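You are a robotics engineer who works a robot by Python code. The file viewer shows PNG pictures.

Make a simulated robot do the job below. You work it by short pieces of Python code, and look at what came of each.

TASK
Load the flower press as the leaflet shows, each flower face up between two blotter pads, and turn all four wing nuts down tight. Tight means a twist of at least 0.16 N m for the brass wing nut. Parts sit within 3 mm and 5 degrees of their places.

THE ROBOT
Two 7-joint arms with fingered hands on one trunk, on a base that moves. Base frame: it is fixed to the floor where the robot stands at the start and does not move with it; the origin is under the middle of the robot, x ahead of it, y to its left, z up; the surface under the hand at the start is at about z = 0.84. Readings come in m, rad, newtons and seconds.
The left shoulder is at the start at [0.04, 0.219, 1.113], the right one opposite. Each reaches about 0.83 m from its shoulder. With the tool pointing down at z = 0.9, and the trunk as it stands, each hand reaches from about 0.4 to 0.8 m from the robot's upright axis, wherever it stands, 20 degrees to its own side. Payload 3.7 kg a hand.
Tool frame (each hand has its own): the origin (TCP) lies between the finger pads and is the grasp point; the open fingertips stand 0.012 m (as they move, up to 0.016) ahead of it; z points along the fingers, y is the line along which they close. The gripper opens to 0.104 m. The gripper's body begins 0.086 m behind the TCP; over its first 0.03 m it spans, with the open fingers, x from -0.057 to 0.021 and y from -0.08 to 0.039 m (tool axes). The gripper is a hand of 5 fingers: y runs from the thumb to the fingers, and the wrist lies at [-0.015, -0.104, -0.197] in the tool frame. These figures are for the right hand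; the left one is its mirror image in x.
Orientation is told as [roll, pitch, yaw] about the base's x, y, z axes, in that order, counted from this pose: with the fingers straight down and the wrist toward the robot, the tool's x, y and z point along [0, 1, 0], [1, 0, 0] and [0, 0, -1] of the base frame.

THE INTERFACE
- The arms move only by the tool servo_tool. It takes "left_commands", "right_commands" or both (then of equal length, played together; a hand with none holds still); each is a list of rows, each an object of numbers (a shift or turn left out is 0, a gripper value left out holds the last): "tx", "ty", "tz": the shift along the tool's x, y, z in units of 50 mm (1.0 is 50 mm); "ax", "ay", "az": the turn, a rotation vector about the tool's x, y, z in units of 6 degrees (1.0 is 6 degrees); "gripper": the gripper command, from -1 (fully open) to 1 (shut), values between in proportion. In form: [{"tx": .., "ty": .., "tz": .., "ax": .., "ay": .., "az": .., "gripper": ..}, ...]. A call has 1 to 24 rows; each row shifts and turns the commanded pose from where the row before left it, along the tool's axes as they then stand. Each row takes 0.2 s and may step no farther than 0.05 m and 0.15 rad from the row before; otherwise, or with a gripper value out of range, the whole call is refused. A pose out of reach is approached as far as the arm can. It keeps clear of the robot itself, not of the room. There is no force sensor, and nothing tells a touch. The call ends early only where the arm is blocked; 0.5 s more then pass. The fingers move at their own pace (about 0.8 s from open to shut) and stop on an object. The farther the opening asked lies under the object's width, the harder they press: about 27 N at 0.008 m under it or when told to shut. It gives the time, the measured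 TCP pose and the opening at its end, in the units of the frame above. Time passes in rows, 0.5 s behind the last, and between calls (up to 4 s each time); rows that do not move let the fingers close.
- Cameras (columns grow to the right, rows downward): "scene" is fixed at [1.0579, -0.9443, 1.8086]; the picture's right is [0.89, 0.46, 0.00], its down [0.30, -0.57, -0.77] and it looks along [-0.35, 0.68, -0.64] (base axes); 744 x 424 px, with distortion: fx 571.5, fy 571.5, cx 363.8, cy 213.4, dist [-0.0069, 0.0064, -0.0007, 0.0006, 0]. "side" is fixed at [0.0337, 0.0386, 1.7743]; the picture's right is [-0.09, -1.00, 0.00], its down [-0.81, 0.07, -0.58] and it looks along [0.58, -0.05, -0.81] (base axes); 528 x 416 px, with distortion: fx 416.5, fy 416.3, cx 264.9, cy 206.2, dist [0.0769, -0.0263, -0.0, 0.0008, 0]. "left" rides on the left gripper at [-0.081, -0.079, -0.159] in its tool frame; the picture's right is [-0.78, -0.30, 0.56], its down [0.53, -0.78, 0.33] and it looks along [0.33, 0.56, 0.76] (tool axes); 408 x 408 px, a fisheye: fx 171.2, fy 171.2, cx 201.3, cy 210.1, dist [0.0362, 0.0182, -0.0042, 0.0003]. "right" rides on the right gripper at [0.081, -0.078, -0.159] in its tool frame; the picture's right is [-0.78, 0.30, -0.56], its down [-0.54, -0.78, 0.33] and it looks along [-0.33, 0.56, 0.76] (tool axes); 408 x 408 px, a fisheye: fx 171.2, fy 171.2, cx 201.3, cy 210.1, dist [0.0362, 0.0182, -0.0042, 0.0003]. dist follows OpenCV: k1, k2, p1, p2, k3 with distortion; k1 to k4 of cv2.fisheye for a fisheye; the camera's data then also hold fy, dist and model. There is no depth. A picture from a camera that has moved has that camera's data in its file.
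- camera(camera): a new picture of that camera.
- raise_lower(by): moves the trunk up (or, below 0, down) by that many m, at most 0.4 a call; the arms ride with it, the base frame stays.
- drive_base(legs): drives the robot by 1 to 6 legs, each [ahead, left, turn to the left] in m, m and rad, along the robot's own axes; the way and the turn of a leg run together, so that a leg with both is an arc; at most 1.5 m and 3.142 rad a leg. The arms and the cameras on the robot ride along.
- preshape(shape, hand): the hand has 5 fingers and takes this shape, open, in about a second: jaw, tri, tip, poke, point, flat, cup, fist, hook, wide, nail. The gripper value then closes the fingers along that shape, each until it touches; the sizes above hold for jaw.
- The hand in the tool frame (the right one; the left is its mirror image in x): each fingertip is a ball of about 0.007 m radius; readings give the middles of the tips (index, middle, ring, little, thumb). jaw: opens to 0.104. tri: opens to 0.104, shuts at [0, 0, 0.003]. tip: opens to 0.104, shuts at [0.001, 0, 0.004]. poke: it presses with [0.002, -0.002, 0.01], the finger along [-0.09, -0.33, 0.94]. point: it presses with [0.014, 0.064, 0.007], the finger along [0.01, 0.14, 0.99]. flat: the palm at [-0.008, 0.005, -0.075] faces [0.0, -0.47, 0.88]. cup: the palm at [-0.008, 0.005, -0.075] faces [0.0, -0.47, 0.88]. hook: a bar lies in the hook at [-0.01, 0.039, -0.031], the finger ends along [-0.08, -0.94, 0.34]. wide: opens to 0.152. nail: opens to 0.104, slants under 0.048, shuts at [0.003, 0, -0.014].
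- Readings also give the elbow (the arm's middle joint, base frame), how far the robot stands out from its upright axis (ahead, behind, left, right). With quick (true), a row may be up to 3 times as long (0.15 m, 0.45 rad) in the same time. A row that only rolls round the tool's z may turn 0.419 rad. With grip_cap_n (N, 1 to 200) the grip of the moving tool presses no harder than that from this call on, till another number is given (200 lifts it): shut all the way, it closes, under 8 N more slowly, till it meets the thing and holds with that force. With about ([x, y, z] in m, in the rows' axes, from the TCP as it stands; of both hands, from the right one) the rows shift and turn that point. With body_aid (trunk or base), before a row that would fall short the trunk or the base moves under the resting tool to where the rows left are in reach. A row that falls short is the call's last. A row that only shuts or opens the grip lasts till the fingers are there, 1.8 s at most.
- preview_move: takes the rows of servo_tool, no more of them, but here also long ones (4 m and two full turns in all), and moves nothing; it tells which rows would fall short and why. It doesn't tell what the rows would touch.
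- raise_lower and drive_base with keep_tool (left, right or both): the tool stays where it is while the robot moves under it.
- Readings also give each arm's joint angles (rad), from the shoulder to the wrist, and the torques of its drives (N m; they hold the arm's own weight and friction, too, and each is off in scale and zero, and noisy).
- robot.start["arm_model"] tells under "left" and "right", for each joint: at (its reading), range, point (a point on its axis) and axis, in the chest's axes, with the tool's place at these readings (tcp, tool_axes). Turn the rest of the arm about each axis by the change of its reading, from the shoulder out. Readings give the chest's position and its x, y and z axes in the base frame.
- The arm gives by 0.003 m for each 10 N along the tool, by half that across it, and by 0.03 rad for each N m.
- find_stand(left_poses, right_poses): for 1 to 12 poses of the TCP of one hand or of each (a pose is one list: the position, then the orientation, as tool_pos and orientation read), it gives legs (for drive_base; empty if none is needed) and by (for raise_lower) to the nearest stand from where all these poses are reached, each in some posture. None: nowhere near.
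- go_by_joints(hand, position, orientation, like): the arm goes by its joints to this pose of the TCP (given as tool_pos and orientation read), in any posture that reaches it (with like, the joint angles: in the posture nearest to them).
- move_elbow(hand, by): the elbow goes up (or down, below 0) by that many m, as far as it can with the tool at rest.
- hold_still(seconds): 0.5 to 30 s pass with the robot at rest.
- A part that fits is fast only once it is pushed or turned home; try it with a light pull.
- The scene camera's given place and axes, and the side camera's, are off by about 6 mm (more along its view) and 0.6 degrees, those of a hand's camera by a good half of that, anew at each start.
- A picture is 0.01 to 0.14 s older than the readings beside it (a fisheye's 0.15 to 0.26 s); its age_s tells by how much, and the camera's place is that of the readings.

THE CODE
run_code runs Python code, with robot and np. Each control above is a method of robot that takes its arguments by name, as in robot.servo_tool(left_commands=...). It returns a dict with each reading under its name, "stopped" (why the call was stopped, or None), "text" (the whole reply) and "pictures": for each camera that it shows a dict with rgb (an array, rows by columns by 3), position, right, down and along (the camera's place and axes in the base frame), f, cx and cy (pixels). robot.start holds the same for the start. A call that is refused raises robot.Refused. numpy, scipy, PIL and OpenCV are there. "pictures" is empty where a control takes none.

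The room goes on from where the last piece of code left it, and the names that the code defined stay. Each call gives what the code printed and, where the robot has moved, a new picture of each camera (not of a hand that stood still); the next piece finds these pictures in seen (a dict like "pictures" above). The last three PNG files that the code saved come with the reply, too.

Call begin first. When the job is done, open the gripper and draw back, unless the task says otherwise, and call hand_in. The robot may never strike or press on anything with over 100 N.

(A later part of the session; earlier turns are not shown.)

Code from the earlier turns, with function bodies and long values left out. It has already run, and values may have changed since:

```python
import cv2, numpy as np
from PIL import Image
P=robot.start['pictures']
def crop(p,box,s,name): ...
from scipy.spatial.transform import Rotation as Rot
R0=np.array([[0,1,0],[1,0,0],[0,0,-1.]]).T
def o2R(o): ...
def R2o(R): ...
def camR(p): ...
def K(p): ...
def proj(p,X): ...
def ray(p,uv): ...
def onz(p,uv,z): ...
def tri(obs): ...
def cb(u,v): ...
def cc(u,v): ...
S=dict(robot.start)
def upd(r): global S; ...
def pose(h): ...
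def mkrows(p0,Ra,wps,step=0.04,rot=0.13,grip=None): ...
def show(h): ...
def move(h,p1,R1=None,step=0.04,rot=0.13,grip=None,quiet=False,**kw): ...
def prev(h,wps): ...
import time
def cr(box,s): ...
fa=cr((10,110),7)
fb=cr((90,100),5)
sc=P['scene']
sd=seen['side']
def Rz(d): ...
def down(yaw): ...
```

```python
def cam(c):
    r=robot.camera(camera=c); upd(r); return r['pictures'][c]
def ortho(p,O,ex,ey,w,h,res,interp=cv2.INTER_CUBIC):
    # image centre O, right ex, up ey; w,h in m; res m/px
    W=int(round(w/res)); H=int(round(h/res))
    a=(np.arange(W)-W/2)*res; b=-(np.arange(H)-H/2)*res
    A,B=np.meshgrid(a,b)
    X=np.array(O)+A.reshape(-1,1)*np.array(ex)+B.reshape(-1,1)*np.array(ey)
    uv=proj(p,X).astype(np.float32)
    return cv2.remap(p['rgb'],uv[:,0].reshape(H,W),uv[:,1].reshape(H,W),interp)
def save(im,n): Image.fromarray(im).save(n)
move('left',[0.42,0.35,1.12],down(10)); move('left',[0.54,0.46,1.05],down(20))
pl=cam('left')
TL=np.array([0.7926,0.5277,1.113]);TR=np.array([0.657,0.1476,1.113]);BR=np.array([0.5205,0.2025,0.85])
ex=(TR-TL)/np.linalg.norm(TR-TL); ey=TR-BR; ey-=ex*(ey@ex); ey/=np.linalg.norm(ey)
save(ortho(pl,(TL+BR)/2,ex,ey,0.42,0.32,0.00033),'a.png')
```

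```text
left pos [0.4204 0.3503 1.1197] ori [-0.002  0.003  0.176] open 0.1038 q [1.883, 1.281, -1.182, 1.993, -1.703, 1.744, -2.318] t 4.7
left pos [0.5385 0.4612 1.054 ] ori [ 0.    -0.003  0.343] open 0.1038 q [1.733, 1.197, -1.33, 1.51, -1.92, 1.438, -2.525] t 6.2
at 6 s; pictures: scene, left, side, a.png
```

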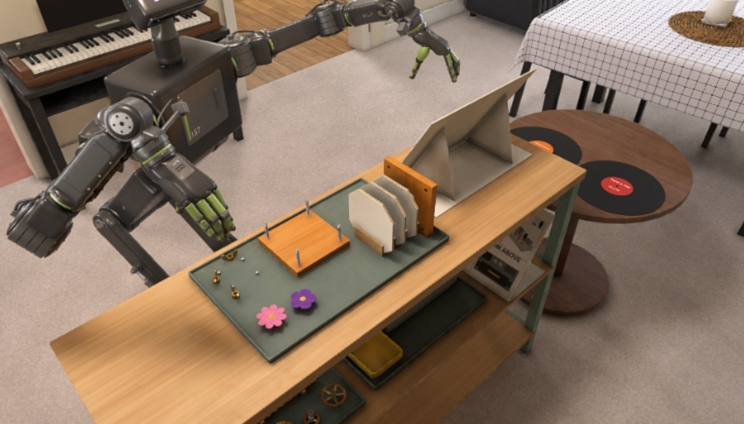

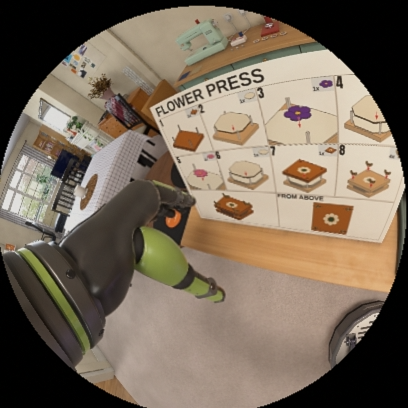

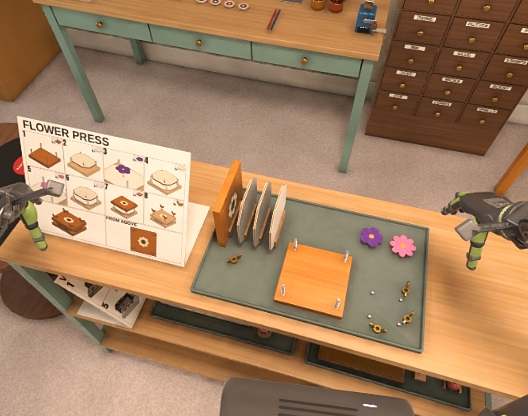

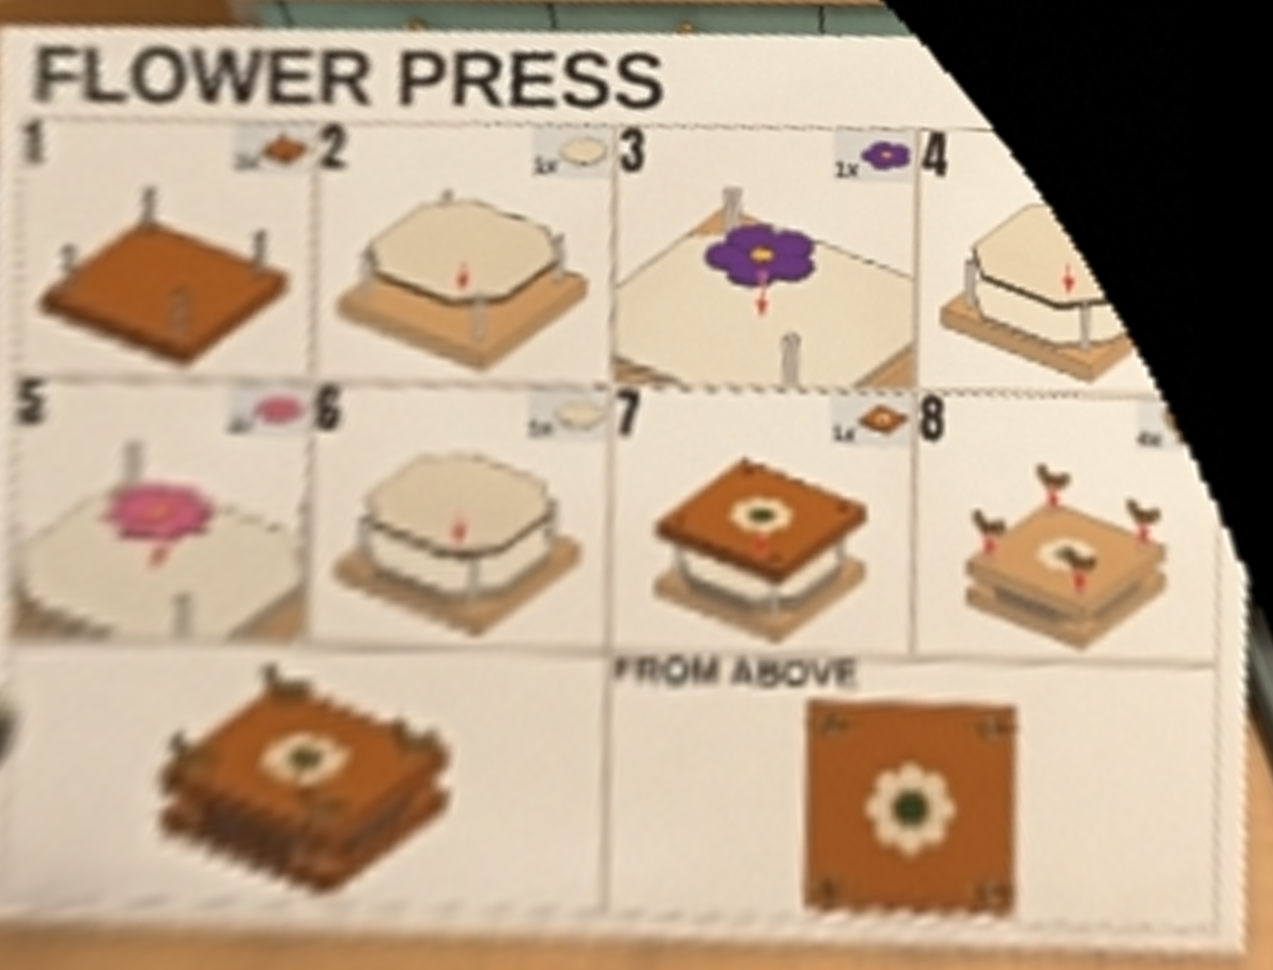

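```python
VIEWS=[]
def snap(h):
    p=cam(h); p=dict(p); p['h']=h; p['tp'],p['tR']=pose(h); p['tips']=np.array(S[h+'_fingertips']); p['t']=S['t']; VIEWS.append(p); return p
move('left',[0.42,0.35,1.14],down(0)); move('left',[0.38,0.25,1.14],down(-20))
snap('left')
for pos,yaw in [([0.43,-0.36,0.98],0),([0.52,-0.30,0.96],20),([0.52,-0.22,1.0],60),([0.48,-0.12,1.02],80)]:
    move('right',pos,down(yaw)); upd(robot.hold_still(seconds=0.5)); snap('right')
ims=[cv2.resize(v['rgb'],None,fx=1.6,fy=1.6,interpolation=cv2.INTER_CUBIC) for v in VIEWS[1:]]
save(np.vstack([np.hstack(ims[:2]),np.hstack(ims[2:4])]),'a.png')
```

```text
left pos [0.42   0.3479 1.1372] ori [ 0.005 -0.004  0.008] open 0.1038 q [1.901, 1.272, -1.154, 1.932, -1.627, 1.714, -2.503] t 7.7
left pos [0.3792 0.2487 1.1409] ori [-0.005  0.007 -0.352] open 0.1038 q [1.913, 1.182, -1.105, 2.08, -1.417, 1.646, -2.529] t 9.1
right pos [ 0.4318 -0.3606  0.9814] ori [ 0.002  0.    -0.002] open 0.1036 q [0.881, 1.428, -0.586, 2.124, -1.878, 1.354, -2.496] t 11.1
right pos [ 0.5186 -0.296   0.9584] ori [-0.004  0.001  0.352] open 0.1036 q [1.016, 1.031, -0.684, 1.813, -1.925, 1.388, -2.902] t 13.2
right pos [ 0.5188 -0.2833  0.9683] ori [-0.003 -0.002  0.495] open 0.1036 q [1.239, 1.093, -0.97, 1.784, -1.749, 1.255, -3.005] t 15.3
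right pos [ 0.5153 -0.2731  0.9705] ori [-0.003 -0.004  0.537] open 0.1036 q [1.637, 1.147, -1.501, 1.796, -1.6, 1.047, -3.009] t 16.8
at 17 s; pictures: scene, right, left, side, a.png
```

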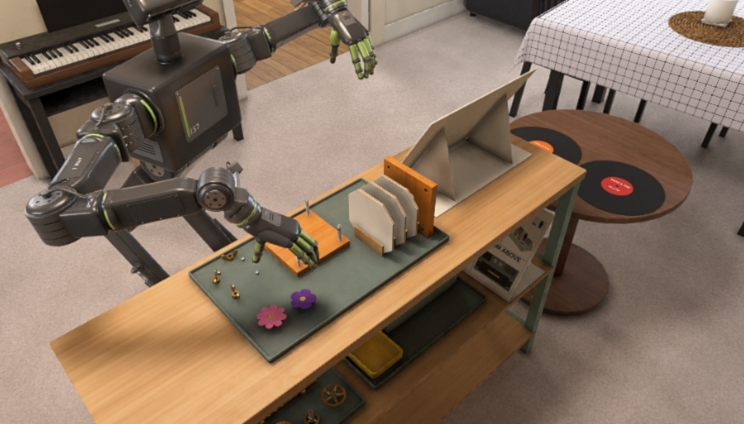

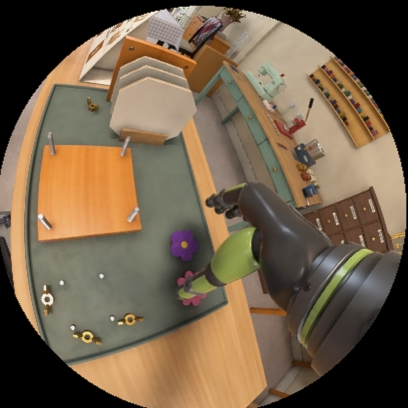

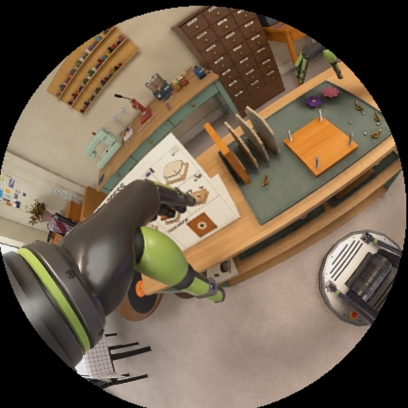

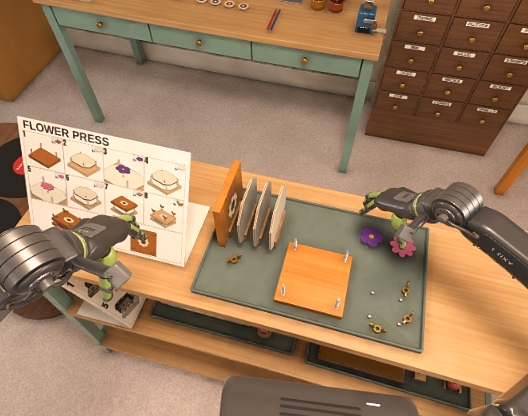

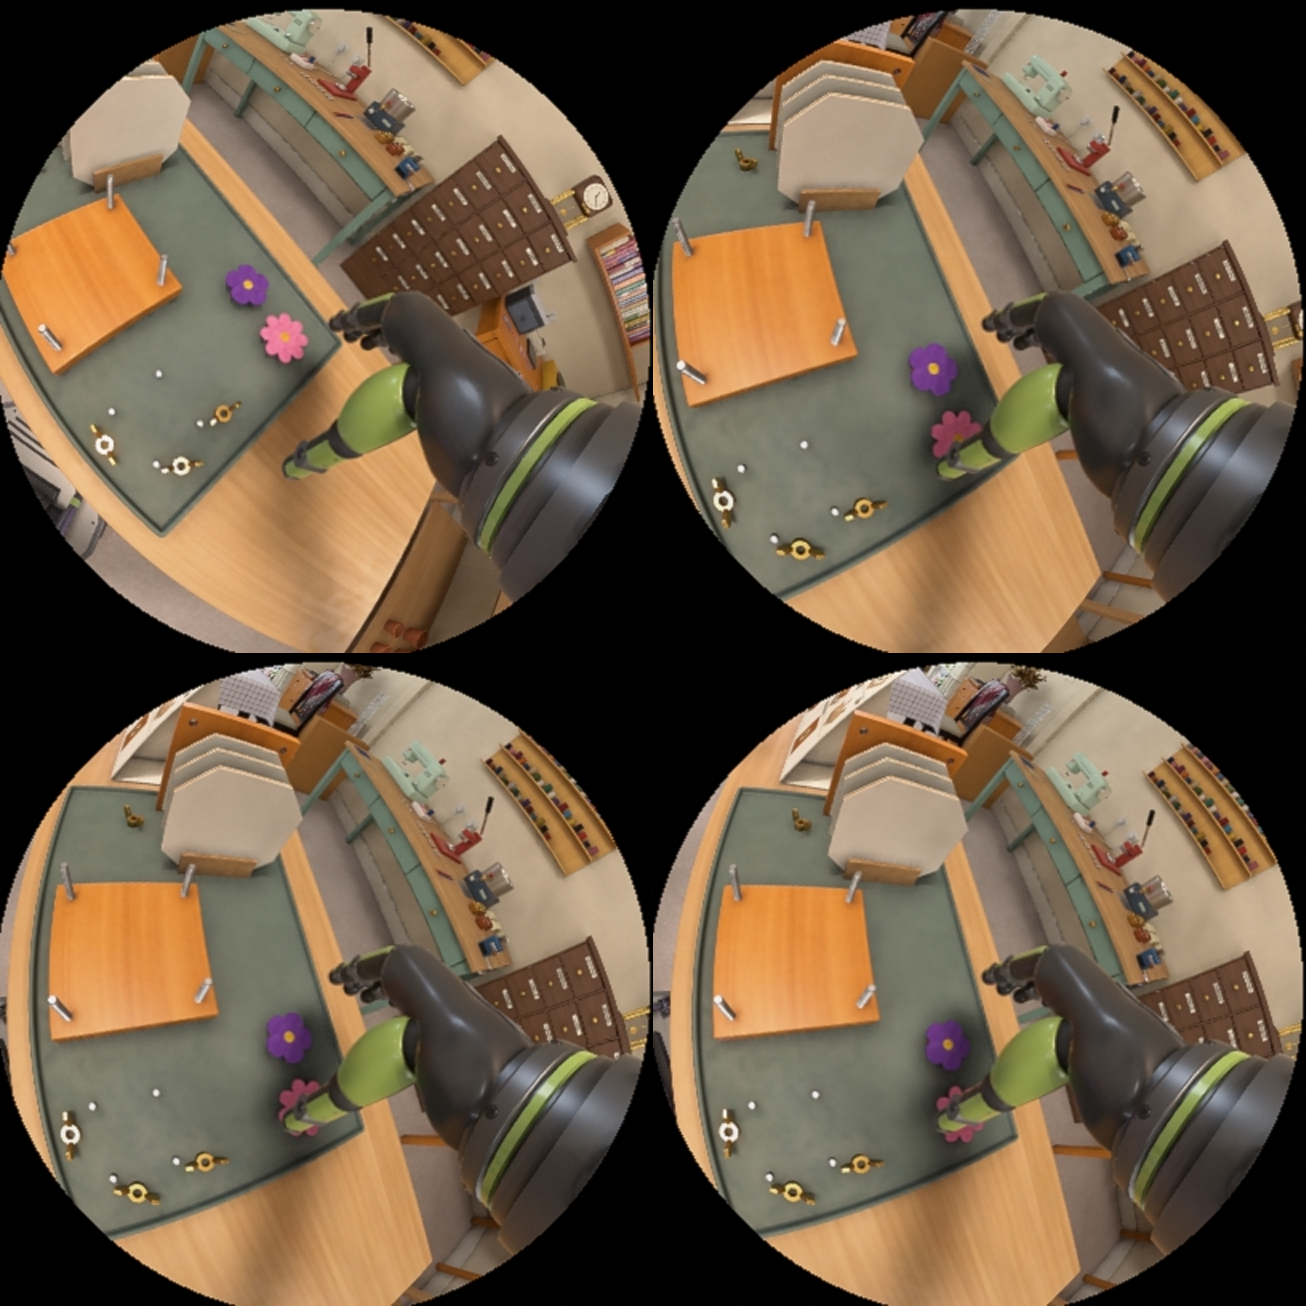

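```python
AM=robot.start['arm_model']
def fk(h,q,chest=None,full=False):
    m=AM[h]; T=np.eye(4); pts=[]; axs=[]
    for i in range(7):
        a=np.array(m['axis'][i]); a/=np.linalg.norm(a); p=np.array(m['point'][i])
        pts.append(T[:3,:3]@p+T[:3,3]); axs.append(T[:3,:3]@a)
        R=Rot.from_rotvec(a*(q[i]-m['at'][i])).as_matrix()
        Ti=np.eye(4); Ti[:3,:3]=R; Ti[:3,3]=p-R@p
        T=T@Ti
    p=T[:3,:3]@np.array(m['tcp'])+T[:3,3]; R=T[:3,:3]@np.array(m['tool_axes']).T
    if chest is None: cp,cR=np.array(S['chest position']),np.array(S['chest axes']).T
    else: cp,cR=chest
    p=cR@p+cp; R=cR@R
    if full: return p,R,np.array(pts)@cR.T+cp,np.array(axs)@cR.T
    return p,R
for h in('left','right'):
    p,R=fk(h,S[h+'_joint angles']); print(p,R2o(R),S[h+'_tool_pos'],S[h+'_orientation'])
from scipy.optimize import least_squares
def ik(h,p,R,q0,chest=None,wreg=0.003,margin=0.05):
    lo=np.array(AM[h]['range'])[:,0]+margin; hi=np.array(AM[h]['range'])[:,1]-margin
    q0=np.clip(q0,lo+1e-4,hi-1e-4)
    def f(q):
        pp,RR=fk(h,q,chest); return np.r_[(pp-p),0.2*Rot.from_matrix(RR@R.T).as_rotvec(),wreg*(q-q0)]
    r=least_squares(f,q0,bounds=(lo,hi)); e=f(r.x)
    return r.x,np.linalg.norm(e[:3]),np.linalg.norm(e[3:6])/0.2
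print(S['text'])
print(prev('right',[([0.5,-0.2,1.1],down(70))]))
```

```text
[0.3781 0.2509 1.1406] [-0.0029  0.0041 -0.355 ] [0.3813, 0.2501, 1.1395] [-0.003, 0.008, -0.353]
[ 0.5138 -0.2722  0.9735] [-0.006  -0.0053  0.5373] [0.5152, -0.273, 0.9705] [-0.003, -0.004, 0.537]
taken
right hand would fall short: row 1, 2 (row 1: joint 7 at its end (1 is at the shoulder); short by 0.071 m and 0.332 rad; another posture of the arm reaches the last pose; with body_aid the robot looks for a place from which the rows are in reach)
right fingertips at the last pose, as now bent (base frame): [[0.515, -0.143, 1.096], [0.531, -0.148, 1.095], [0.547, -0.154, 1.1], [0.56, -0.161, 1.119], [0.48, -0.255, 1.098]]
at 17 s; pictures: scene, side
```

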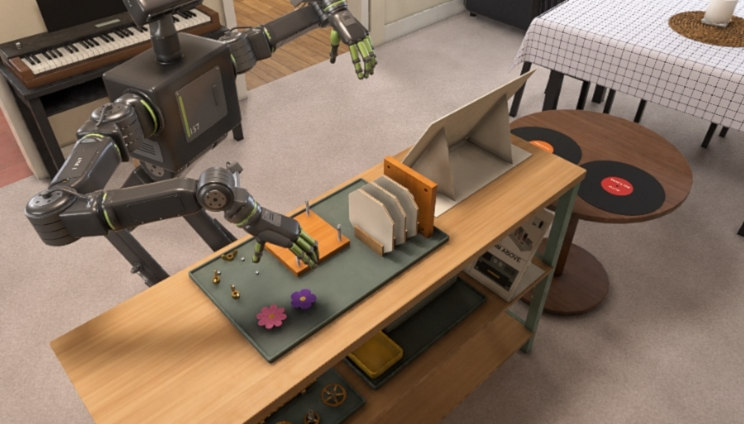

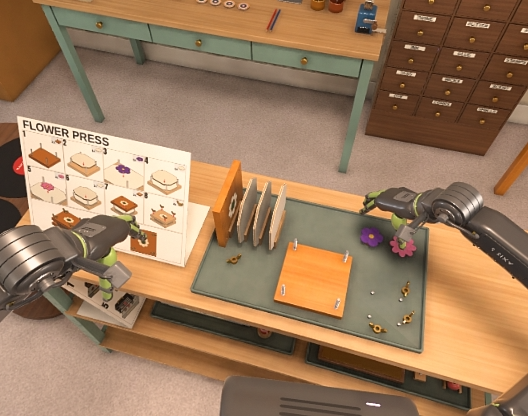

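```python
def Rax(a,d): return Rot.from_rotvec(np.array(a,float)/np.linalg.norm(a)*np.radians(d)).as_matrix()
def perr(h,p1,R1):
    p,R=pose(h); return np.linalg.norm(p-np.array(p1)),np.linalg.norm(Rot.from_matrix(R@R1.T).as_rotvec())
def move(h,p1,R1=None,step=0.04,rot=0.13,grip=None,quiet=False,check=True,**kw):
    p0,Ra=pose(h)
    if R1 is None: R1=Ra
    rows=mkrows(p0,Ra,[(p1,R1)],step,rot,grip)
    for i in range(0,len(rows),24):
        r=upd(robot.servo_tool(**{h+'_commands':rows[i:i+24]},**kw))
        if r.get('stopped') or 'short' in r['text']:
            print('!!',[l for l in r['text'].split('\n') if 'short' in l or 'block' in l]); break
    e=perr(h,p1,R1)
    if not quiet: show(h)
    if check and (e[0]>0.008 or e[1]>0.04): raise RuntimeError('not reached %s'%(e,))
    return r
n0=len(VIEWS)
for pos,R in [([0.50,-0.30,0.99],down(-20)),([0.50,-0.25,0.99],down(-50)),([0.50,-0.25,0.99],down(-85)),([0.50,-0.30,0.98],Rax([0,1,0],-25)@down(-20)),([0.45,-0.30,0.98],Rax([1,0,0],25)@down(-20))]:
    move('right',pos,R); upd(robot.hold_still(seconds=0.5)); snap('right')
def sheet(vs,name,s=1.5,nc=2):
    ims=[cv2.resize(v['rgb'],None,fx=s,fy=s,interpolation=cv2.INTER_CUBIC) for v in vs]
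    while len(ims)%nc: ims.append(ims[0]*0)
    save(np.vstack([np.hstack(ims[i:i+nc]) for i in range(0,len(ims),nc)]),name)
sheet(VIEWS[n0:],'a.png',1.0,3)
```

```text
right pos [ 0.5008 -0.2996  0.9912] ori [-0.002 -0.003 -0.351] open 0.1036 q [1.737, 1.094, -1.515, 1.983, -2.032, 1.508, -1.918] t 19.1
right pos [ 0.5    -0.2505  0.9894] ori [-0.002 -0.004 -0.875] open 0.1036 q [1.822, 0.794, -1.637, 1.899, -1.986, 1.855, -1.272] t 21.2
right pos [ 0.5004 -0.2508  0.9891] ori [-0.003 -0.002 -1.485] open 0.1036 q [2.016, 0.574, -1.958, 1.635, -1.628, 1.918, -0.737] t 23.7
right pos [ 0.4988 -0.2995  0.98  ] ori [ 0.164 -0.408 -0.383] open 0.1036 q [2.096, 1.236, -2.154, 2.3, -2.595, 1.201, -1.403] t 26.8
right pos [ 0.4496 -0.3003  0.9799] ori [ 0.409  0.145 -0.323] open 0.1036 q [2.201, 1.395, -2.063, 2.086, -1.689, 1.066, -1.922] t 29.4
at 30 s; pictures: scene, right, side, a.png
```

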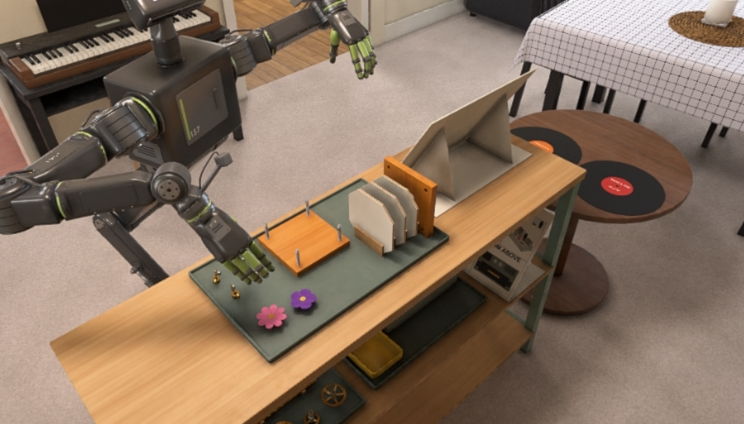

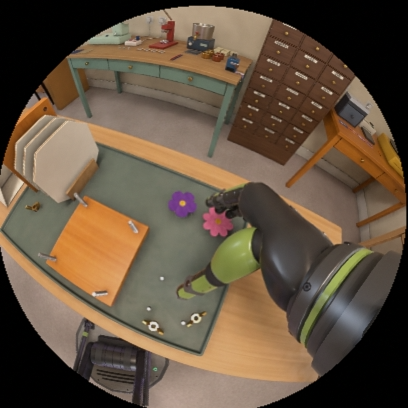

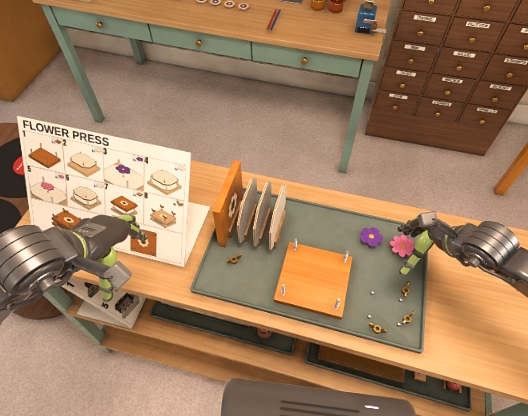

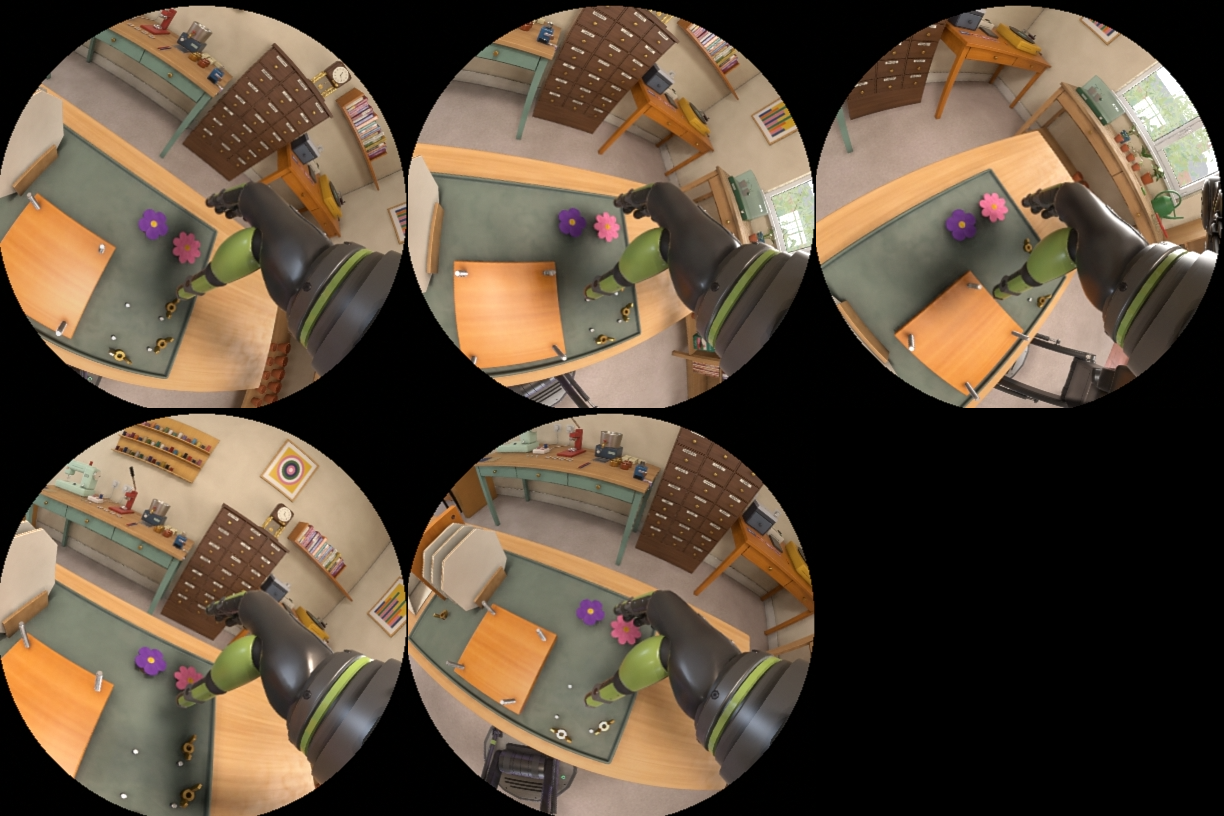

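```python
for h in('left','right'):
    p=dict(P[h]); p['h']=h; p['tp']=np.array(robot.start[h+'_tool_pos']); p['tR']=o2R(robot.start[h+'_orientation']); p['t']=0; VIEWS.append(p)
for v in VIEWS:
    print(v['h'],v['tR'].T@(v['position']-v['tp']),(v['tR'].T@camR(v))[:,2])
def blob(p,uv,kind,rad=7):
    u,v=int(round(uv[0])),int(round(uv[1])); H,W=p['rgb'].shape[:2]
    if u<rad or v<rad or u>=W-rad or v>=H-rad: return None
    w=p['rgb'][v-rad:v+rad+1,u-rad:u+rad+1].astype(float)
    if kind=='dot':
        s=w[...,2]-np.median(w[...,2]); 
        if s.max()<45: return None
    else:
        s=w[...,1]-w[...,2]
        if s.max()<45: return None
    m=(s>0.45*s.max()).astype(np.uint8); n,lab=cv2.connectedComponents(m); i=np.unravel_index(s.argmax(),s.shape)
    m=lab==lab[i]
    if m[0].any() or m[-1].any() or m[:,0].any() or m[:,-1].any(): return None
    ww=(s-0.3*s.max())*m; yy,xx=np.mgrid[-rad:rad+1,-rad:rad+1]
    return np.array([u+(ww*xx).sum()/ww.sum(),v+(ww*yy).sum()/ww.sum()])
marks={'purple':([0.5599,-0.2728,0.8734],'y'),'pink':([0.5271,-0.3436,0.8728],'y'),'dot1':([0.4166,-0.2435,0.8597],'dot'),'dot2':([0.3613,-0.2228,0.86],'dot')}
for k,(X,kind) in marks.items():
    obs=[]
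    for v in VIEWS:
        if v['h']!='right': continue
        uv=proj(v,X)[0]; b=blob(v,uv,kind,12)
        if b is not None: obs.append((v,b))
    X2,res=tri(obs); print(k,X2,len(obs),[tuple(r) for r in res])
```

```text
left [-0.0817 -0.0775 -0.1579] [0.3335 0.5568 0.7609]
right [ 0.0818 -0.0789 -0.1598] [-0.3335  0.5561  0.7614]
right [ 0.0796 -0.0772 -0.1598] [-0.3337  0.555   0.762 ]
right [ 0.0814 -0.0778 -0.1571] [-0.3358  0.5551  0.7611]
right [ 0.0808 -0.0782 -0.1594] [-0.3351  0.5548  0.7614]
right [ 0.0811 -0.0786 -0.159 ] [-0.3361  0.5552  0.7607]
right [ 0.0826 -0.079  -0.1597] [-0.3353  0.5565  0.7602]
right [ 0.0827 -0.079  -0.1588] [-0.3357  0.5547  0.7613]
right [ 0.0812 -0.0774 -0.1578] [-0.3329  0.556   0.7616]
right [ 0.081  -0.0779 -0.1587] [-0.334   0.5555  0.7616]
left [-0.0812 -0.0789 -0.1592] [0.3348 0.5574 0.7597]
right [ 0.0811 -0.078  -0.1582] [-0.3339  0.556   0.7613]
purple [ 0.5526 -0.2805  0.8705] 10 [(np.float64(-0.1), np.float64(-0.5)), (np.float64(-0.7), np.float64(0.9)), (np.float64(-0.6), np.float64(0.3)), (np.float64(-0.4), np.float64(0.6)), (np.float64(-0.3), np.float64(-0.4)), (np.float64(0.4), np.float64(-0.2)), (np.float64(0.1), np.float64(-1.4)), (np.float64(0.1), np.float64(0.1)), (np.float64(-0.6), np.float64(-1.0)), (np.float64(-0.4), np.float64(0.0))]
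pink [ 0.5196 -0.3511  0.8695] 7 [(np.float64(-0.2), np.float64(0.0)), (np.float64(-0.2), np.float64(0.1)), (np.float64(0.1), np.float64(0.1)), (np.float64(0.1), np.float64(-1.0)), (np.float64(0.2), np.float64(0.6)), (np.float64(-0.2), np.float64(-0.8)), (np.float64(-0.6), np.float64(0.2))]
dot1 [ 0.4112 -0.2517  0.8577] 9 [(np.float64(-0.1), np.float64(-0.7)), (np.float64(-0.8), np.float64(1.4)), (np.float64(-1.1), np.float64(0.8)), (np.float64(-0.7), np.float64(0.9)), (np.float64(-0.3), np.float64(-0.8)), (np.float64(0.2), np.float64(-1.1)), (np.float64(-0.2), np.float64(-0.1)), (np.float64(-0.4), np.float64(-1.1)), (np.float64(-0.1), np.float64(-0.1))]
dot2 [ 0.3559 -0.2311  0.8572] 10 [(np.float64(0.0), np.float64(-1.0)), (np.float64(-1.0), np.float64(1.5)), (np.float64(-1.4), np.float64(0.8)), (np.float64(-0.9), np.float64(0.8)), (np.float64(-0.5), np.float64(-0.8)), (np.float64(-0.0), np.float64(-0.8)), (np.float64(-0.1), np.float64(-1.1)), (np.float64(-0.4), np.float64(0.2)), (np.float64(-0.4), np.float64(-1.0)), (np.float64(-0.3), np.float64(-0.2))]
at 30 s; pictures: none, as the robot has not moved
```

```python
move('right',[0.42,-0.45,1.10],down(-20),quiet=True)
n0=len(VIEWS)
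for pos,R in [([0.42,0.08,1.08],down(-20)),([0.45,-0.03,1.02],down(-20)),([0.45,-0.08,1.0],down(10)),([0.45,-0.12,1.0],down(45)),([0.44,-0.10,1.0],Rax([0,1,0],-25)@down(20)),([0.42,-0.05,1.0],Rax([1,0,0],-25)@down(10)),([0.45,0.12,1.08],down(10))]:
    move('left',pos,R); upd(robot.hold_still(seconds=0.5)); snap('left')
sheet(VIEWS[n0:],'a.png',1.0,3)
```

```text
left pos [0.4182 0.0797 1.0815] ori [-0.002 -0.004 -0.351] open 0.1038 q [1.815, 0.688, -1.244, 2.096, -1.733, 1.576, -2.082] t 33.0
left pos [ 0.4485 -0.0315  1.0195] ori [-0.002 -0.002 -0.351] open 0.1038 q [1.726, 0.353, -1.395, 1.913, -1.963, 1.504, -1.936] t 34.9
left pos [ 0.4503 -0.0764  1.0019] ori [ 0.001 -0.001  0.179] open 0.1038 q [1.817, 0.052, -1.539, 1.702, -1.955, 1.735, -1.367] t 36.9
left pos [ 0.4514 -0.1198  1.0003] ori [0.    0.005 0.791] open 0.1038 q [1.901, -0.286, -1.648, 1.223, -1.721, 1.927, -0.942] t 38.8
left pos [ 0.4409 -0.1     0.9996] ori [-0.164 -0.404  0.383] open 0.1038 q [1.911, -0.138, -1.745, 1.829, -2.182, 1.878, -0.846] t 40.7
left pos [ 0.4204 -0.0484  1.0002] ori [-0.434  0.066  0.16 ] open 0.1038 q [1.766, 0.405, -1.525, 2.112, -2.044, 1.421, -1.059] t 42.6
left pos [0.4484 0.1164 1.0807] ori [0.    0.007 0.167] open 0.1038 q [2.014, 0.654, -1.499, 2.011, -1.751, 1.689, -1.66] t 44.5
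at 45 s; pictures: scene, right, left, side, a.png
```

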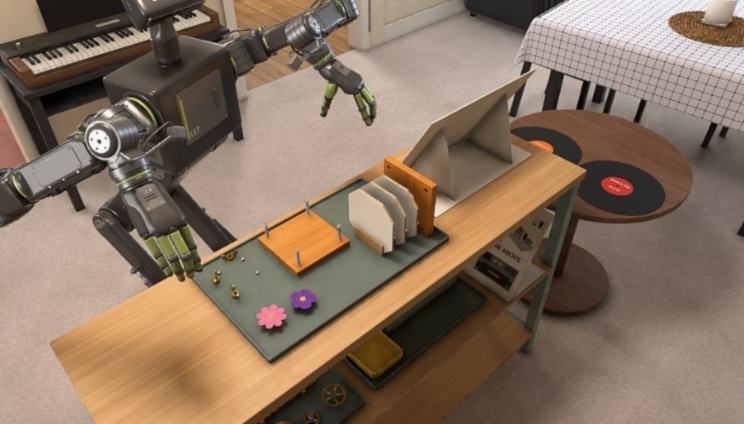

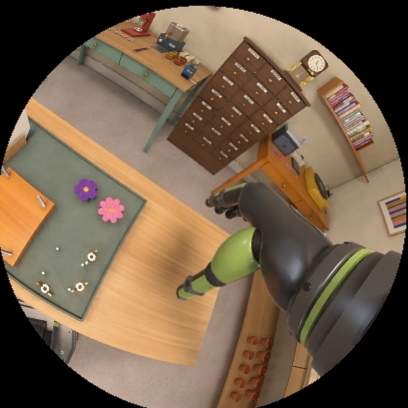

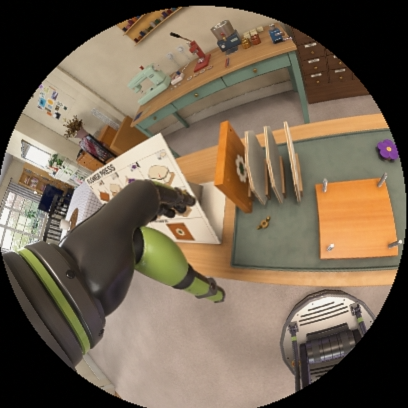

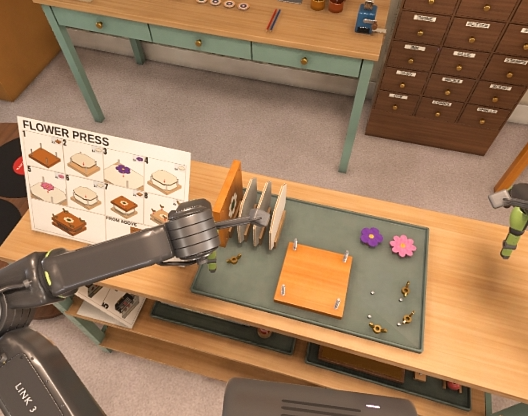

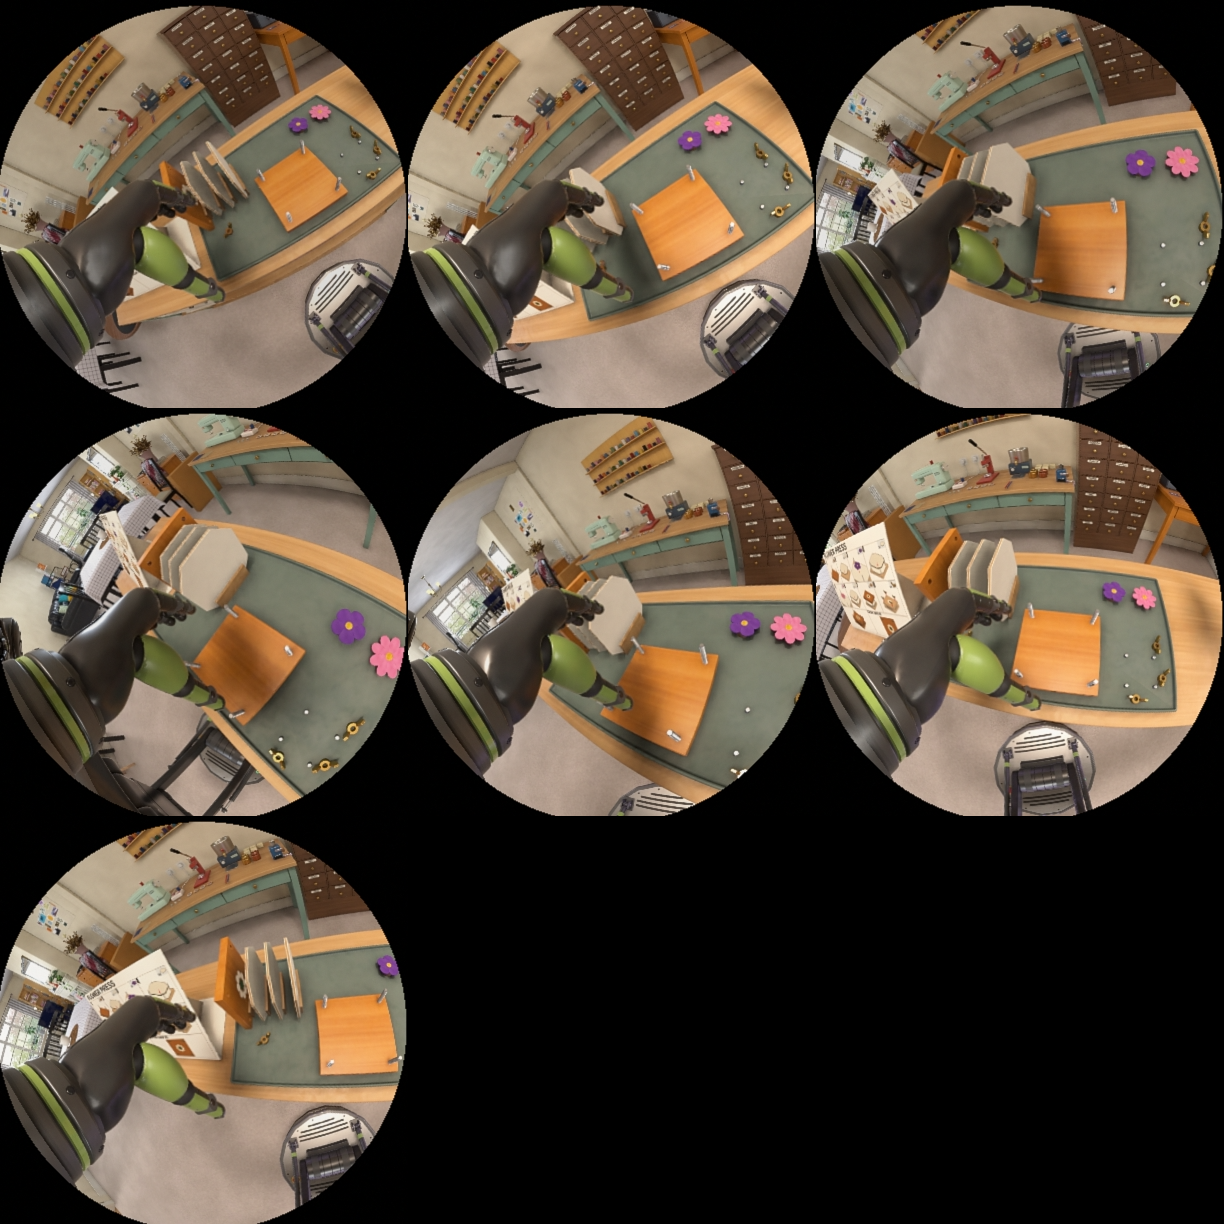

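```python
import itertools,scipy.sparse as sp
def rays(p,uv):
    uv=np.atleast_2d(np.array(uv,float))
    if p['model']=='fisheye':
        x=(uv[:,0]-p['cx'])/p['f']; y=(uv[:,1]-p['cy'])/p['fy']; td=np.hypot(x,y)+1e-12; th=td.copy(); k=p['dist']
        for i in range(30): th=td/(1+k[0]*th**2+k[1]*th**4+k[2]*th**6+k[3]*th**8)
        c=np.c_[x/td*np.sin(th),y/td*np.sin(th),np.cos(th)]
    else:
        q=cv2.undistortPoints(uv.reshape(-1,1,2),K(p),np.array(p['dist']))[:,0]; c=np.c_[q,np.ones(len(q))]
    d=c@camR(p).T; return d/np.linalg.norm(d,axis=1)[:,None]
def handmask(h):
    m=np.zeros((408,408),np.uint8); cv2.circle(m,(204,207),192,255,-1)
    poly=np.array([[200,195],[245,175],[290,185],[340,235],[408,245],[408,408],[300,408],[280,320],[255,285],[215,300],[172,305],[172,282],[225,228],[205,218]])
    if h=='left': poly[:,0]=403-poly[:,0]
    cv2.fillPoly(m,[poly],0); return m
sift=cv2.SIFT_create(contrastThreshold=0.02,enable_precise_upscale=True)
FE=[]
for v in VIEWS:
    g=cv2.cvtColor(v['rgb'],cv2.COLOR_RGB2GRAY); kp,de=sift.detectAndCompute(g,handmask(v['h']))
    uv=np.array([k.pt for k in kp]); sz=np.array([k.size for k in kp]); ok=sz<8
    FE.append((uv[ok],de[ok],rays(v,uv[ok])))
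par={}
def find(a):
    while par.setdefault(a,a)!=a: a=par[a]
    return a
bf=cv2.BFMatcher()
for i,j in itertools.combinations(range(len(VIEWS)),2):
    b=VIEWS[j]['position']-VIEWS[i]['position']
    if np.linalg.norm(b)<0.02: continue
    for m,n in bf.knnMatch(FE[i][1],FE[j][1],k=2):
        if m.distance>0.7*n.distance: continue
        d1=FE[i][2][m.queryIdx]; d2=FE[j][2][m.trainIdx]; nn=np.cross(b,d1); nn/=np.linalg.norm(nn)
        if abs(nn@d2)<0.025: par[find((i,m.queryIdx))]=find((j,m.trainIdx))
G={}
for a in list(par): G.setdefault(find(a),[]).append(a)
TR_=[]
for g in G.values():
    if len(g)<4 or len(set(a[0] for a in g))<len(g): continue
    obs=[(VIEWS[i],FE[i][0][k]) for i,k in g]; X,res=tri(obs)
    if np.abs(res).max()<3.5 and np.linalg.norm(X)<6: TR_.append((X,[(i,FE[i][0][k]) for i,k in g],0.5))
print(len(TR_),sum(len(t[1]) for t in TR_),'near',sum(np.linalg.norm(t[0]-[0.5,-0.1,0.87])<0.5 for t in TR_))
marks={'purple':([0.5526,-0.2805,0.8705],'y'),'pink':([0.5196,-0.3511,0.8695],'y'),'dot1':([0.4112,-0.2517,0.8577],'dot'),'dot2':([0.3559,-0.2311,0.8572],'dot')}
MK={}
for k,(X,kind) in marks.items():
    obs=[]
    for i,v in enumerate(VIEWS):
        uv=proj(v,X)[0]
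        if not(0<uv[0]<407 and 0<uv[1]<407) or not handmask(v['h'])[int(uv[1]),int(uv[0])]: continue
        b=blob(v,uv,kind,7)
        if b is not None and np.linalg.norm(b-uv)<5: obs.append((i,b))
    MK[k]=len(TR_); TR_.append((np.array(X),obs,0.2)); print(k,len(obs))
```

```text
322 1953 near 44
purple 17
pink 11
dot1 13
dot2 12
at 45 s; pictures: none, as the robot has not moved
```

```python
def orthon(R):
    U,_,Vt=np.linalg.svd(R); return U@Vt
NOM={}
for h in('left','right'):
    vs=[v for v in VIEWS if v['h']==h]
    NOM[h]=(np.mean([v['tR'].T@(v['position']-v['tp']) for v in vs],0),orthon(np.mean([v['tR'].T@camR(v) for v in vs],0)))
print(NOM)
def withpose(p,pos,R):
    q=dict(p); q['position']=np.array(pos); q['right'],q['down'],q['along']=R[:,0],R[:,1],R[:,2]; return q
def base_pose(v):
    # mean of the tool reading and the camera's own reading
    t,Rc=NOM[v['h']]; R2=orthon(camR(v))@Rc.T; R=orthon(v['tR']+R2)
    p=(v['tp']+v['position']-R@t)/2
    return p,R
def BA(VIEWS,TR_):
    nv=len(VIEWS); BP=[base_pose(v) for v in VIEWS]
    ob=[(ti,i,uv,t[2]) for ti,t in enumerate(TR_) for i,uv in t[1]]
    oi=np.array([o[1] for o in ob]); ot=np.array([o[0] for o in ob]); ouv=np.array([o[2] for o in ob]); os_=np.array([o[3] for o in ob])
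    x0=np.r_[np.zeros(12+6*nv),np.concatenate([t[0] for t in TR_])]
    def cams(x):
        out=[]
        for i,v in enumerate(VIEWS):
            e=x[:6] if v['h']=='left' else x[6:12]; d=x[12+6*i:18+6*i]
            t,Rc=NOM[v['h']]; p,R=BP[i]; R=Rot.from_rotvec(d[3:]).as_matrix()@R; p=p+d[:3]
            out.append(withpose(v,p+R@(t+e[:3]),R@Rot.from_rotvec(e[3:]).as_matrix()@Rc))
        return out
    def f(x):
        X=x[12+6*nv:].reshape(-1,3); r=np.zeros((len(ob),2))
        for i,c in enumerate(cams(x)):
            m=oi==i
            if m.any(): r[m]=(proj(c,X[ot[m]])-ouv[m])/os_[m,None]
        r=r/np.sqrt(1+(r**2).sum(1,keepdims=True)/6)
        return np.r_[r.ravel(),x[:12]/np.tile([.004]*3+[.007]*3,2),x[12:12+6*nv]/np.tile([.0006]*3+[.0012]*3,nv)]
    J=sp.lil_matrix((2*len(ob)+12+6*nv,len(x0)),dtype=int)
    for k,(ti,i,uv,s) in enumerate(ob):
        c=0 if VIEWS[i]['h']=='left' else 6
        J[2*k:2*k+2,c:c+6]=1; J[2*k:2*k+2,12+6*i:18+6*i]=1; J[2*k:2*k+2,12+6*nv+3*ti:15+6*nv+3*ti]=1
    for k in range(12+6*nv): J[2*len(ob)+k,k]=1
    from scipy.optimize._numdiff import approx_derivative,group_columns
    J=J.tocsr(); gr=group_columns(J); x=x0.copy()
    for it in range(15):
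        Jx=approx_derivative(f,x,method='2-point',abs_step=1e-6,sparsity=(J,gr)); r=f(x)
        H=(Jx.T@Jx).toarray(); dx=np.linalg.solve(H+1e-6*np.diag(np.diag(H))+1e-3*np.eye(len(x)),-Jx.T@r)
        a=1
        while a>0.01 and (f(x+a*dx)**2).sum()>(r**2).sum(): a/=2
        x=x+a*dx
    C=np.linalg.inv(H+1e-3*np.eye(len(x)))
    print('cost',(r**2).sum(),len(r),'left',x[:6],'right',x[6:12],'sd',np.sqrt(np.diag(C))[:12])
    print('view dev',x[12:12+6*nv].reshape(-1,6).std(0))
    return x,cams(x),x[12+6*nv:].reshape(-1,3)
t0=time.time(); xb,CV,XB=BA(VIEWS,TR_); print(time.time()-t0)
for k,i in MK.items(): print(k,XB[i],np.std([proj(CV[j],XB[i])[0]-uv for j,uv in TR_[i][1]]))
```

```text
{'left': (array([-0.0818, -0.0789, -0.1583]), array([[-0.7757,  0.5359,  0.3333],
       [-0.297 , -0.776 ,  0.5565],
       [ 0.5569,  0.3326,  0.7611]])), 'right': (array([ 0.0813, -0.0782, -0.1588]), array([[-0.7758, -0.535 , -0.3346],
       [ 0.2963, -0.777 ,  0.5555],
       [-0.5571,  0.3318,  0.7613]]))}
cost 1195.4652914093776 4138 left [-0.003   0.0026  0.0063  0.0023 -0.0016 -0.0036] right [ 0.0026 -0.0011 -0.0022  0.0041  0.0019 -0.0014] sd [0.0005 0.0006 0.0009 0.001  0.0008 0.0013 0.0004 0.0005 0.0009 0.001  0.0008 0.0013]
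view dev [0.0003 0.0003 0.0003 0.0006 0.0006 0.0006]
3.33476185798645
purple [ 0.5535 -0.2786  0.8668] 0.07576115539077048
pink [ 0.5205 -0.3499  0.8667] 0.05437588274362489
dot1 [ 0.4091 -0.2492  0.8544] 0.09705376995450005
dot2 [ 0.3528 -0.2284  0.8545] 0.08771947976847713
at 45 s; pictures: none, as the robot has not moved
```

```python
CAL={}
for h,e in(('left',xb[:6]),('right',xb[6:12])):
    t,Rc=NOM[h]; CAL[h]=(t+e[:3],Rot.from_rotvec(e[3:]).as_matrix()@Rc)
def fix(v):
    p,R=base_pose(v); t,Rc=CAL[v['h']]; q=withpose(v,p+R@t,R@Rc); q['tp']=p; q['tR']=R; return q
def look(h):
    return fix(snap(h))
A0=np.radians(-20.3); U=np.array([np.cos(A0),np.sin(A0),0]); V=np.array([-np.sin(A0),np.cos(A0),0]); Z=np.array([0,0,1.])
C=np.array([0.454,-0.118,0])
def W(u,v,z): return C+u*U+v*V+z*Z
def Bc(X): X=np.array(X); return np.array([(X-C)@U,(X-C)@V,X@Z]).T
def grid(im,res,step=0.01,col=(0,255,255)):
    im=im.copy(); H,Wd=im.shape[:2]
    for i in range(-60,61):
        for j in range(-60,61):
            x=int(round(Wd/2+i*step/res)); y=int(round(H/2+j*step/res))
            if 0<=x<Wd and 0<=y<H: cv2.circle(im,(x,y),2 if (i%5==0 and j%5==0) else 0,col,-1)
    return im
def top(p,u,v,z,w=0.2,res=0.0004,h=None,g=True):
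    im=ortho(p,W(u,v,z),-V,U,w,h or w,res)
    return grid(im,res) if g else im
for i,v in enumerate(CV): print(i,v['h'],Bc(v['position']))
ims=[top(CV[i],0,0,0.867,0.2,0.0004) for i in(3,6,12,13)]
save(np.vstack([np.hstack(ims[:2]),np.hstack(ims[2:])]),'a.png')
```

```text
0 left [-0.272   0.2337  1.2933]
1 right [-0.0401 -0.1835  1.1435]
2 right [ 0.0088 -0.1327  1.1198]
3 right [ 0.0018 -0.1361  1.1283]
4 right [-0.0047 -0.1333  1.1315]
5 right [ 0.027  -0.0701  1.1519]
6 right [0.0613 0.005  1.1502]
7 right [0.1322 0.0002 1.1499]
8 right [-0.0342 -0.0945  1.1063]
9 right [ 0.0073 -0.1611  1.1704]
10 left [-0.0076  0.095   1.2713]
11 right [-0.0647 -0.1946  1.2613]
12 left [-0.1769  0.087   1.2334]
13 left [-0.111  -0.0047  1.1716]
14 left [-0.0406 -0.0748  1.1533]
15 left [ 0.0436 -0.1085  1.1516]
16 left [-0.0785 -0.1226  1.1196]
17 left [-0.1048  0.0092  1.178 ]
18 left [-0.1085  0.106   1.2329]
at 45 s; pictures: a.png
```

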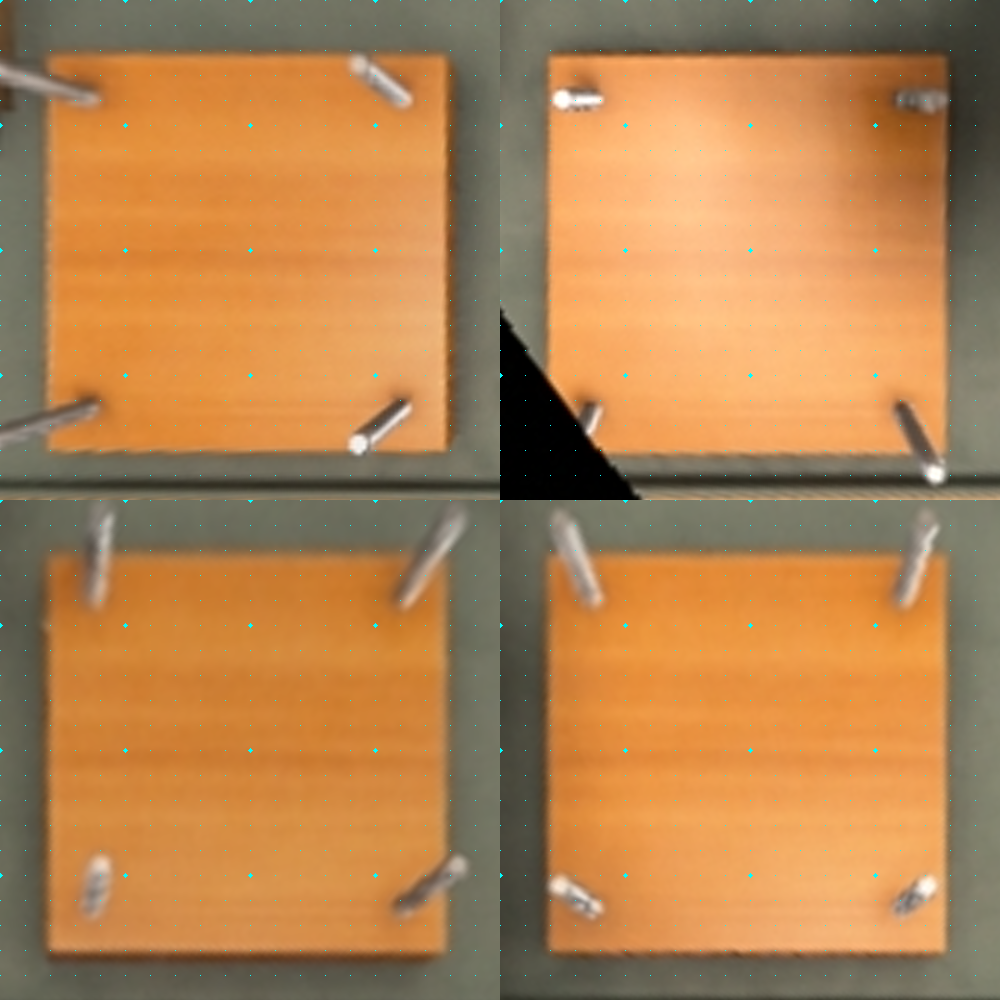

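```python
from scipy.ndimage import map_coordinates,gaussian_filter1d
def samp(p,uv):
    im=p['rgb'].astype(np.float32); sh=uv.shape[:-1]; uv=uv.reshape(-1,2).astype(np.float32)
    return cv2.remap(im,uv[:,0].reshape(-1,1),uv[:,1].reshape(-1,1),cv2.INTER_CUBIC).reshape(*sh,3)
def valid(p,uv,usemask=True):
    H,Wd=p['rgb'].shape[:2]; ok=(uv[:,0]>3)&(uv[:,0]<Wd-4)&(uv[:,1]>3)&(uv[:,1]<H-4)
    if p['model']=='fisheye':
        ok&=np.hypot(uv[:,0]-204,uv[:,1]-207)<194
        if usemask:
            m=handmask(p['h']); ok&=m[np.clip(uv[:,1],0,407).astype(int),np.clip(uv[:,0],0,407).astype(int)]>0
    return ok
def edgefit(model,x0,views,rngs=(4,2.5,1.5),n=12,thr=8,prior=None,usemask=True,feat=None,verbose=True):
    # model(x,view)-> list of (A,B) segments
    x0=np.array(x0,float); x=x0.copy(); ts=np.linspace(0.1,0.9,n)
    def pts(x,v):
        sg=model(x,v)
        A=np.array([s[0] for s in sg]); B=np.array([s[1] for s in sg])
        X=(A[:,None]+ts[None,:,None]*(B-A)[:,None]).reshape(-1,3); D=np.repeat(B-A,n,0)
        return X,D/np.linalg.norm(D,axis=1)[:,None]
    for rg in rngs:
        M=[]
        for v in views:
            X,D=pts(x,v); uv=proj(v,X); t=proj(v,X+D*1e-3)-uv; t/=np.linalg.norm(t,axis=1)[:,None]; nr=np.c_[-t[:,1],t[:,0]]
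            s=np.arange(-rg-1,rg+1.01,0.1)
            c=np.mean([samp(v,uv[:,None]+k*t[:,None]+s[None,:,None]*nr[:,None]) for k in(-1,0,1)],0)
            if feat is not None: c=feat(c)
            g=np.linalg.norm(gaussian_filter1d(c,5,axis=1,order=1),axis=2)*10
            g=g[:,10:-10]; k=g.argmax(1); ok=valid(v,uv,usemask)&(g.max(1)>thr)&(k>0)&(k<g.shape[1]-1)
            M.append((ok,uv+s[10:-10][k][:,None]*nr,nr))
        def f(x):
            r=[((proj(v,pts(x,v)[0])-q)*nr).sum(1)[ok] for v,(ok,q,nr) in zip(views,M)]
            if prior is not None: r.append((x-x0)/np.array(prior)*0.3)
            return np.concatenate(r)
        r=least_squares(f,x,loss='cauchy',f_scale=0.4,x_scale='jac',diff_step=None); x=r.x
    if verbose: print('fit',x,'n',len(r.fun),'mad',np.median(np.abs(r.fun)).round(2))
    return x
def poly(P_): return [(P_[i],P_[(i+1)%len(P_)]) for i in range(len(P_))]
def basemodel(x,v=None):
    R=Rz(np.degrees(x[3])); return poly([W(x[0],x[1],x[2])+R@(a*U*x[4]+b*V*x[5]) for a,b in[(1,1),(1,-1),(-1,-1),(-1,1)]])
def vis_base(x,v):
    sg=basemodel(x); c=W(x[0],x[1],x[2]); out=[]
    for A,B in sg:
        m=(A+B)/2
        if (v['position']-m)@(m-c)<0: out.append((A,B))
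    return out
xB=edgefit(vis_base,[-0.0012,0.001,0.867,0,0.08,0.08],[CV[i] for i in(2,3,4,6,7,9,10,12,13,14,16,18)])
ims=[top(CV[i],0,0,0.913,0.16,0.0004) for i in(3,6,7,13,14,18)]
save(np.vstack([np.hstack(ims[:3]),np.hstack(ims[3:])]),'a.png')
ims=[grid(ortho(CV[i],W(0.17,0.12,0.92),U,Z,0.2,0.2,0.0004),0.0004) for i in(2,4,9,15)]
save(np.vstack([np.hstack(ims[:2]),np.hstack(ims[2:])]),'b.png')
```

```text
Traceback (most recent call last):
  File "code16", line 47, in <module>
    xB=edgefit(vis_base,[-0.0012,0.001,0.867,0,0.08,0.08],[CV[i] for i in(2,3,4,6,7,9,10,12,13,14,16,18)])
  File "code16", line 35, in edgefit
    r=least_squares(f,x,loss='cauchy',f_scale=0.4,x_scale='jac',diff_step=None); x=r.x
  File "code16", line 32, in f
    r=[((proj(v,pts(x,v)[0])-q)*nr).sum(1)[ok] for v,(ok,q,nr) in zip(views,M)]
         ~~~~~~~~~~~~~~~~~~~^~
ValueError: operands could not be broadcast together with shapes (36,2) (48,2)
at 45 s; pictures: none, as the robot has not moved
```

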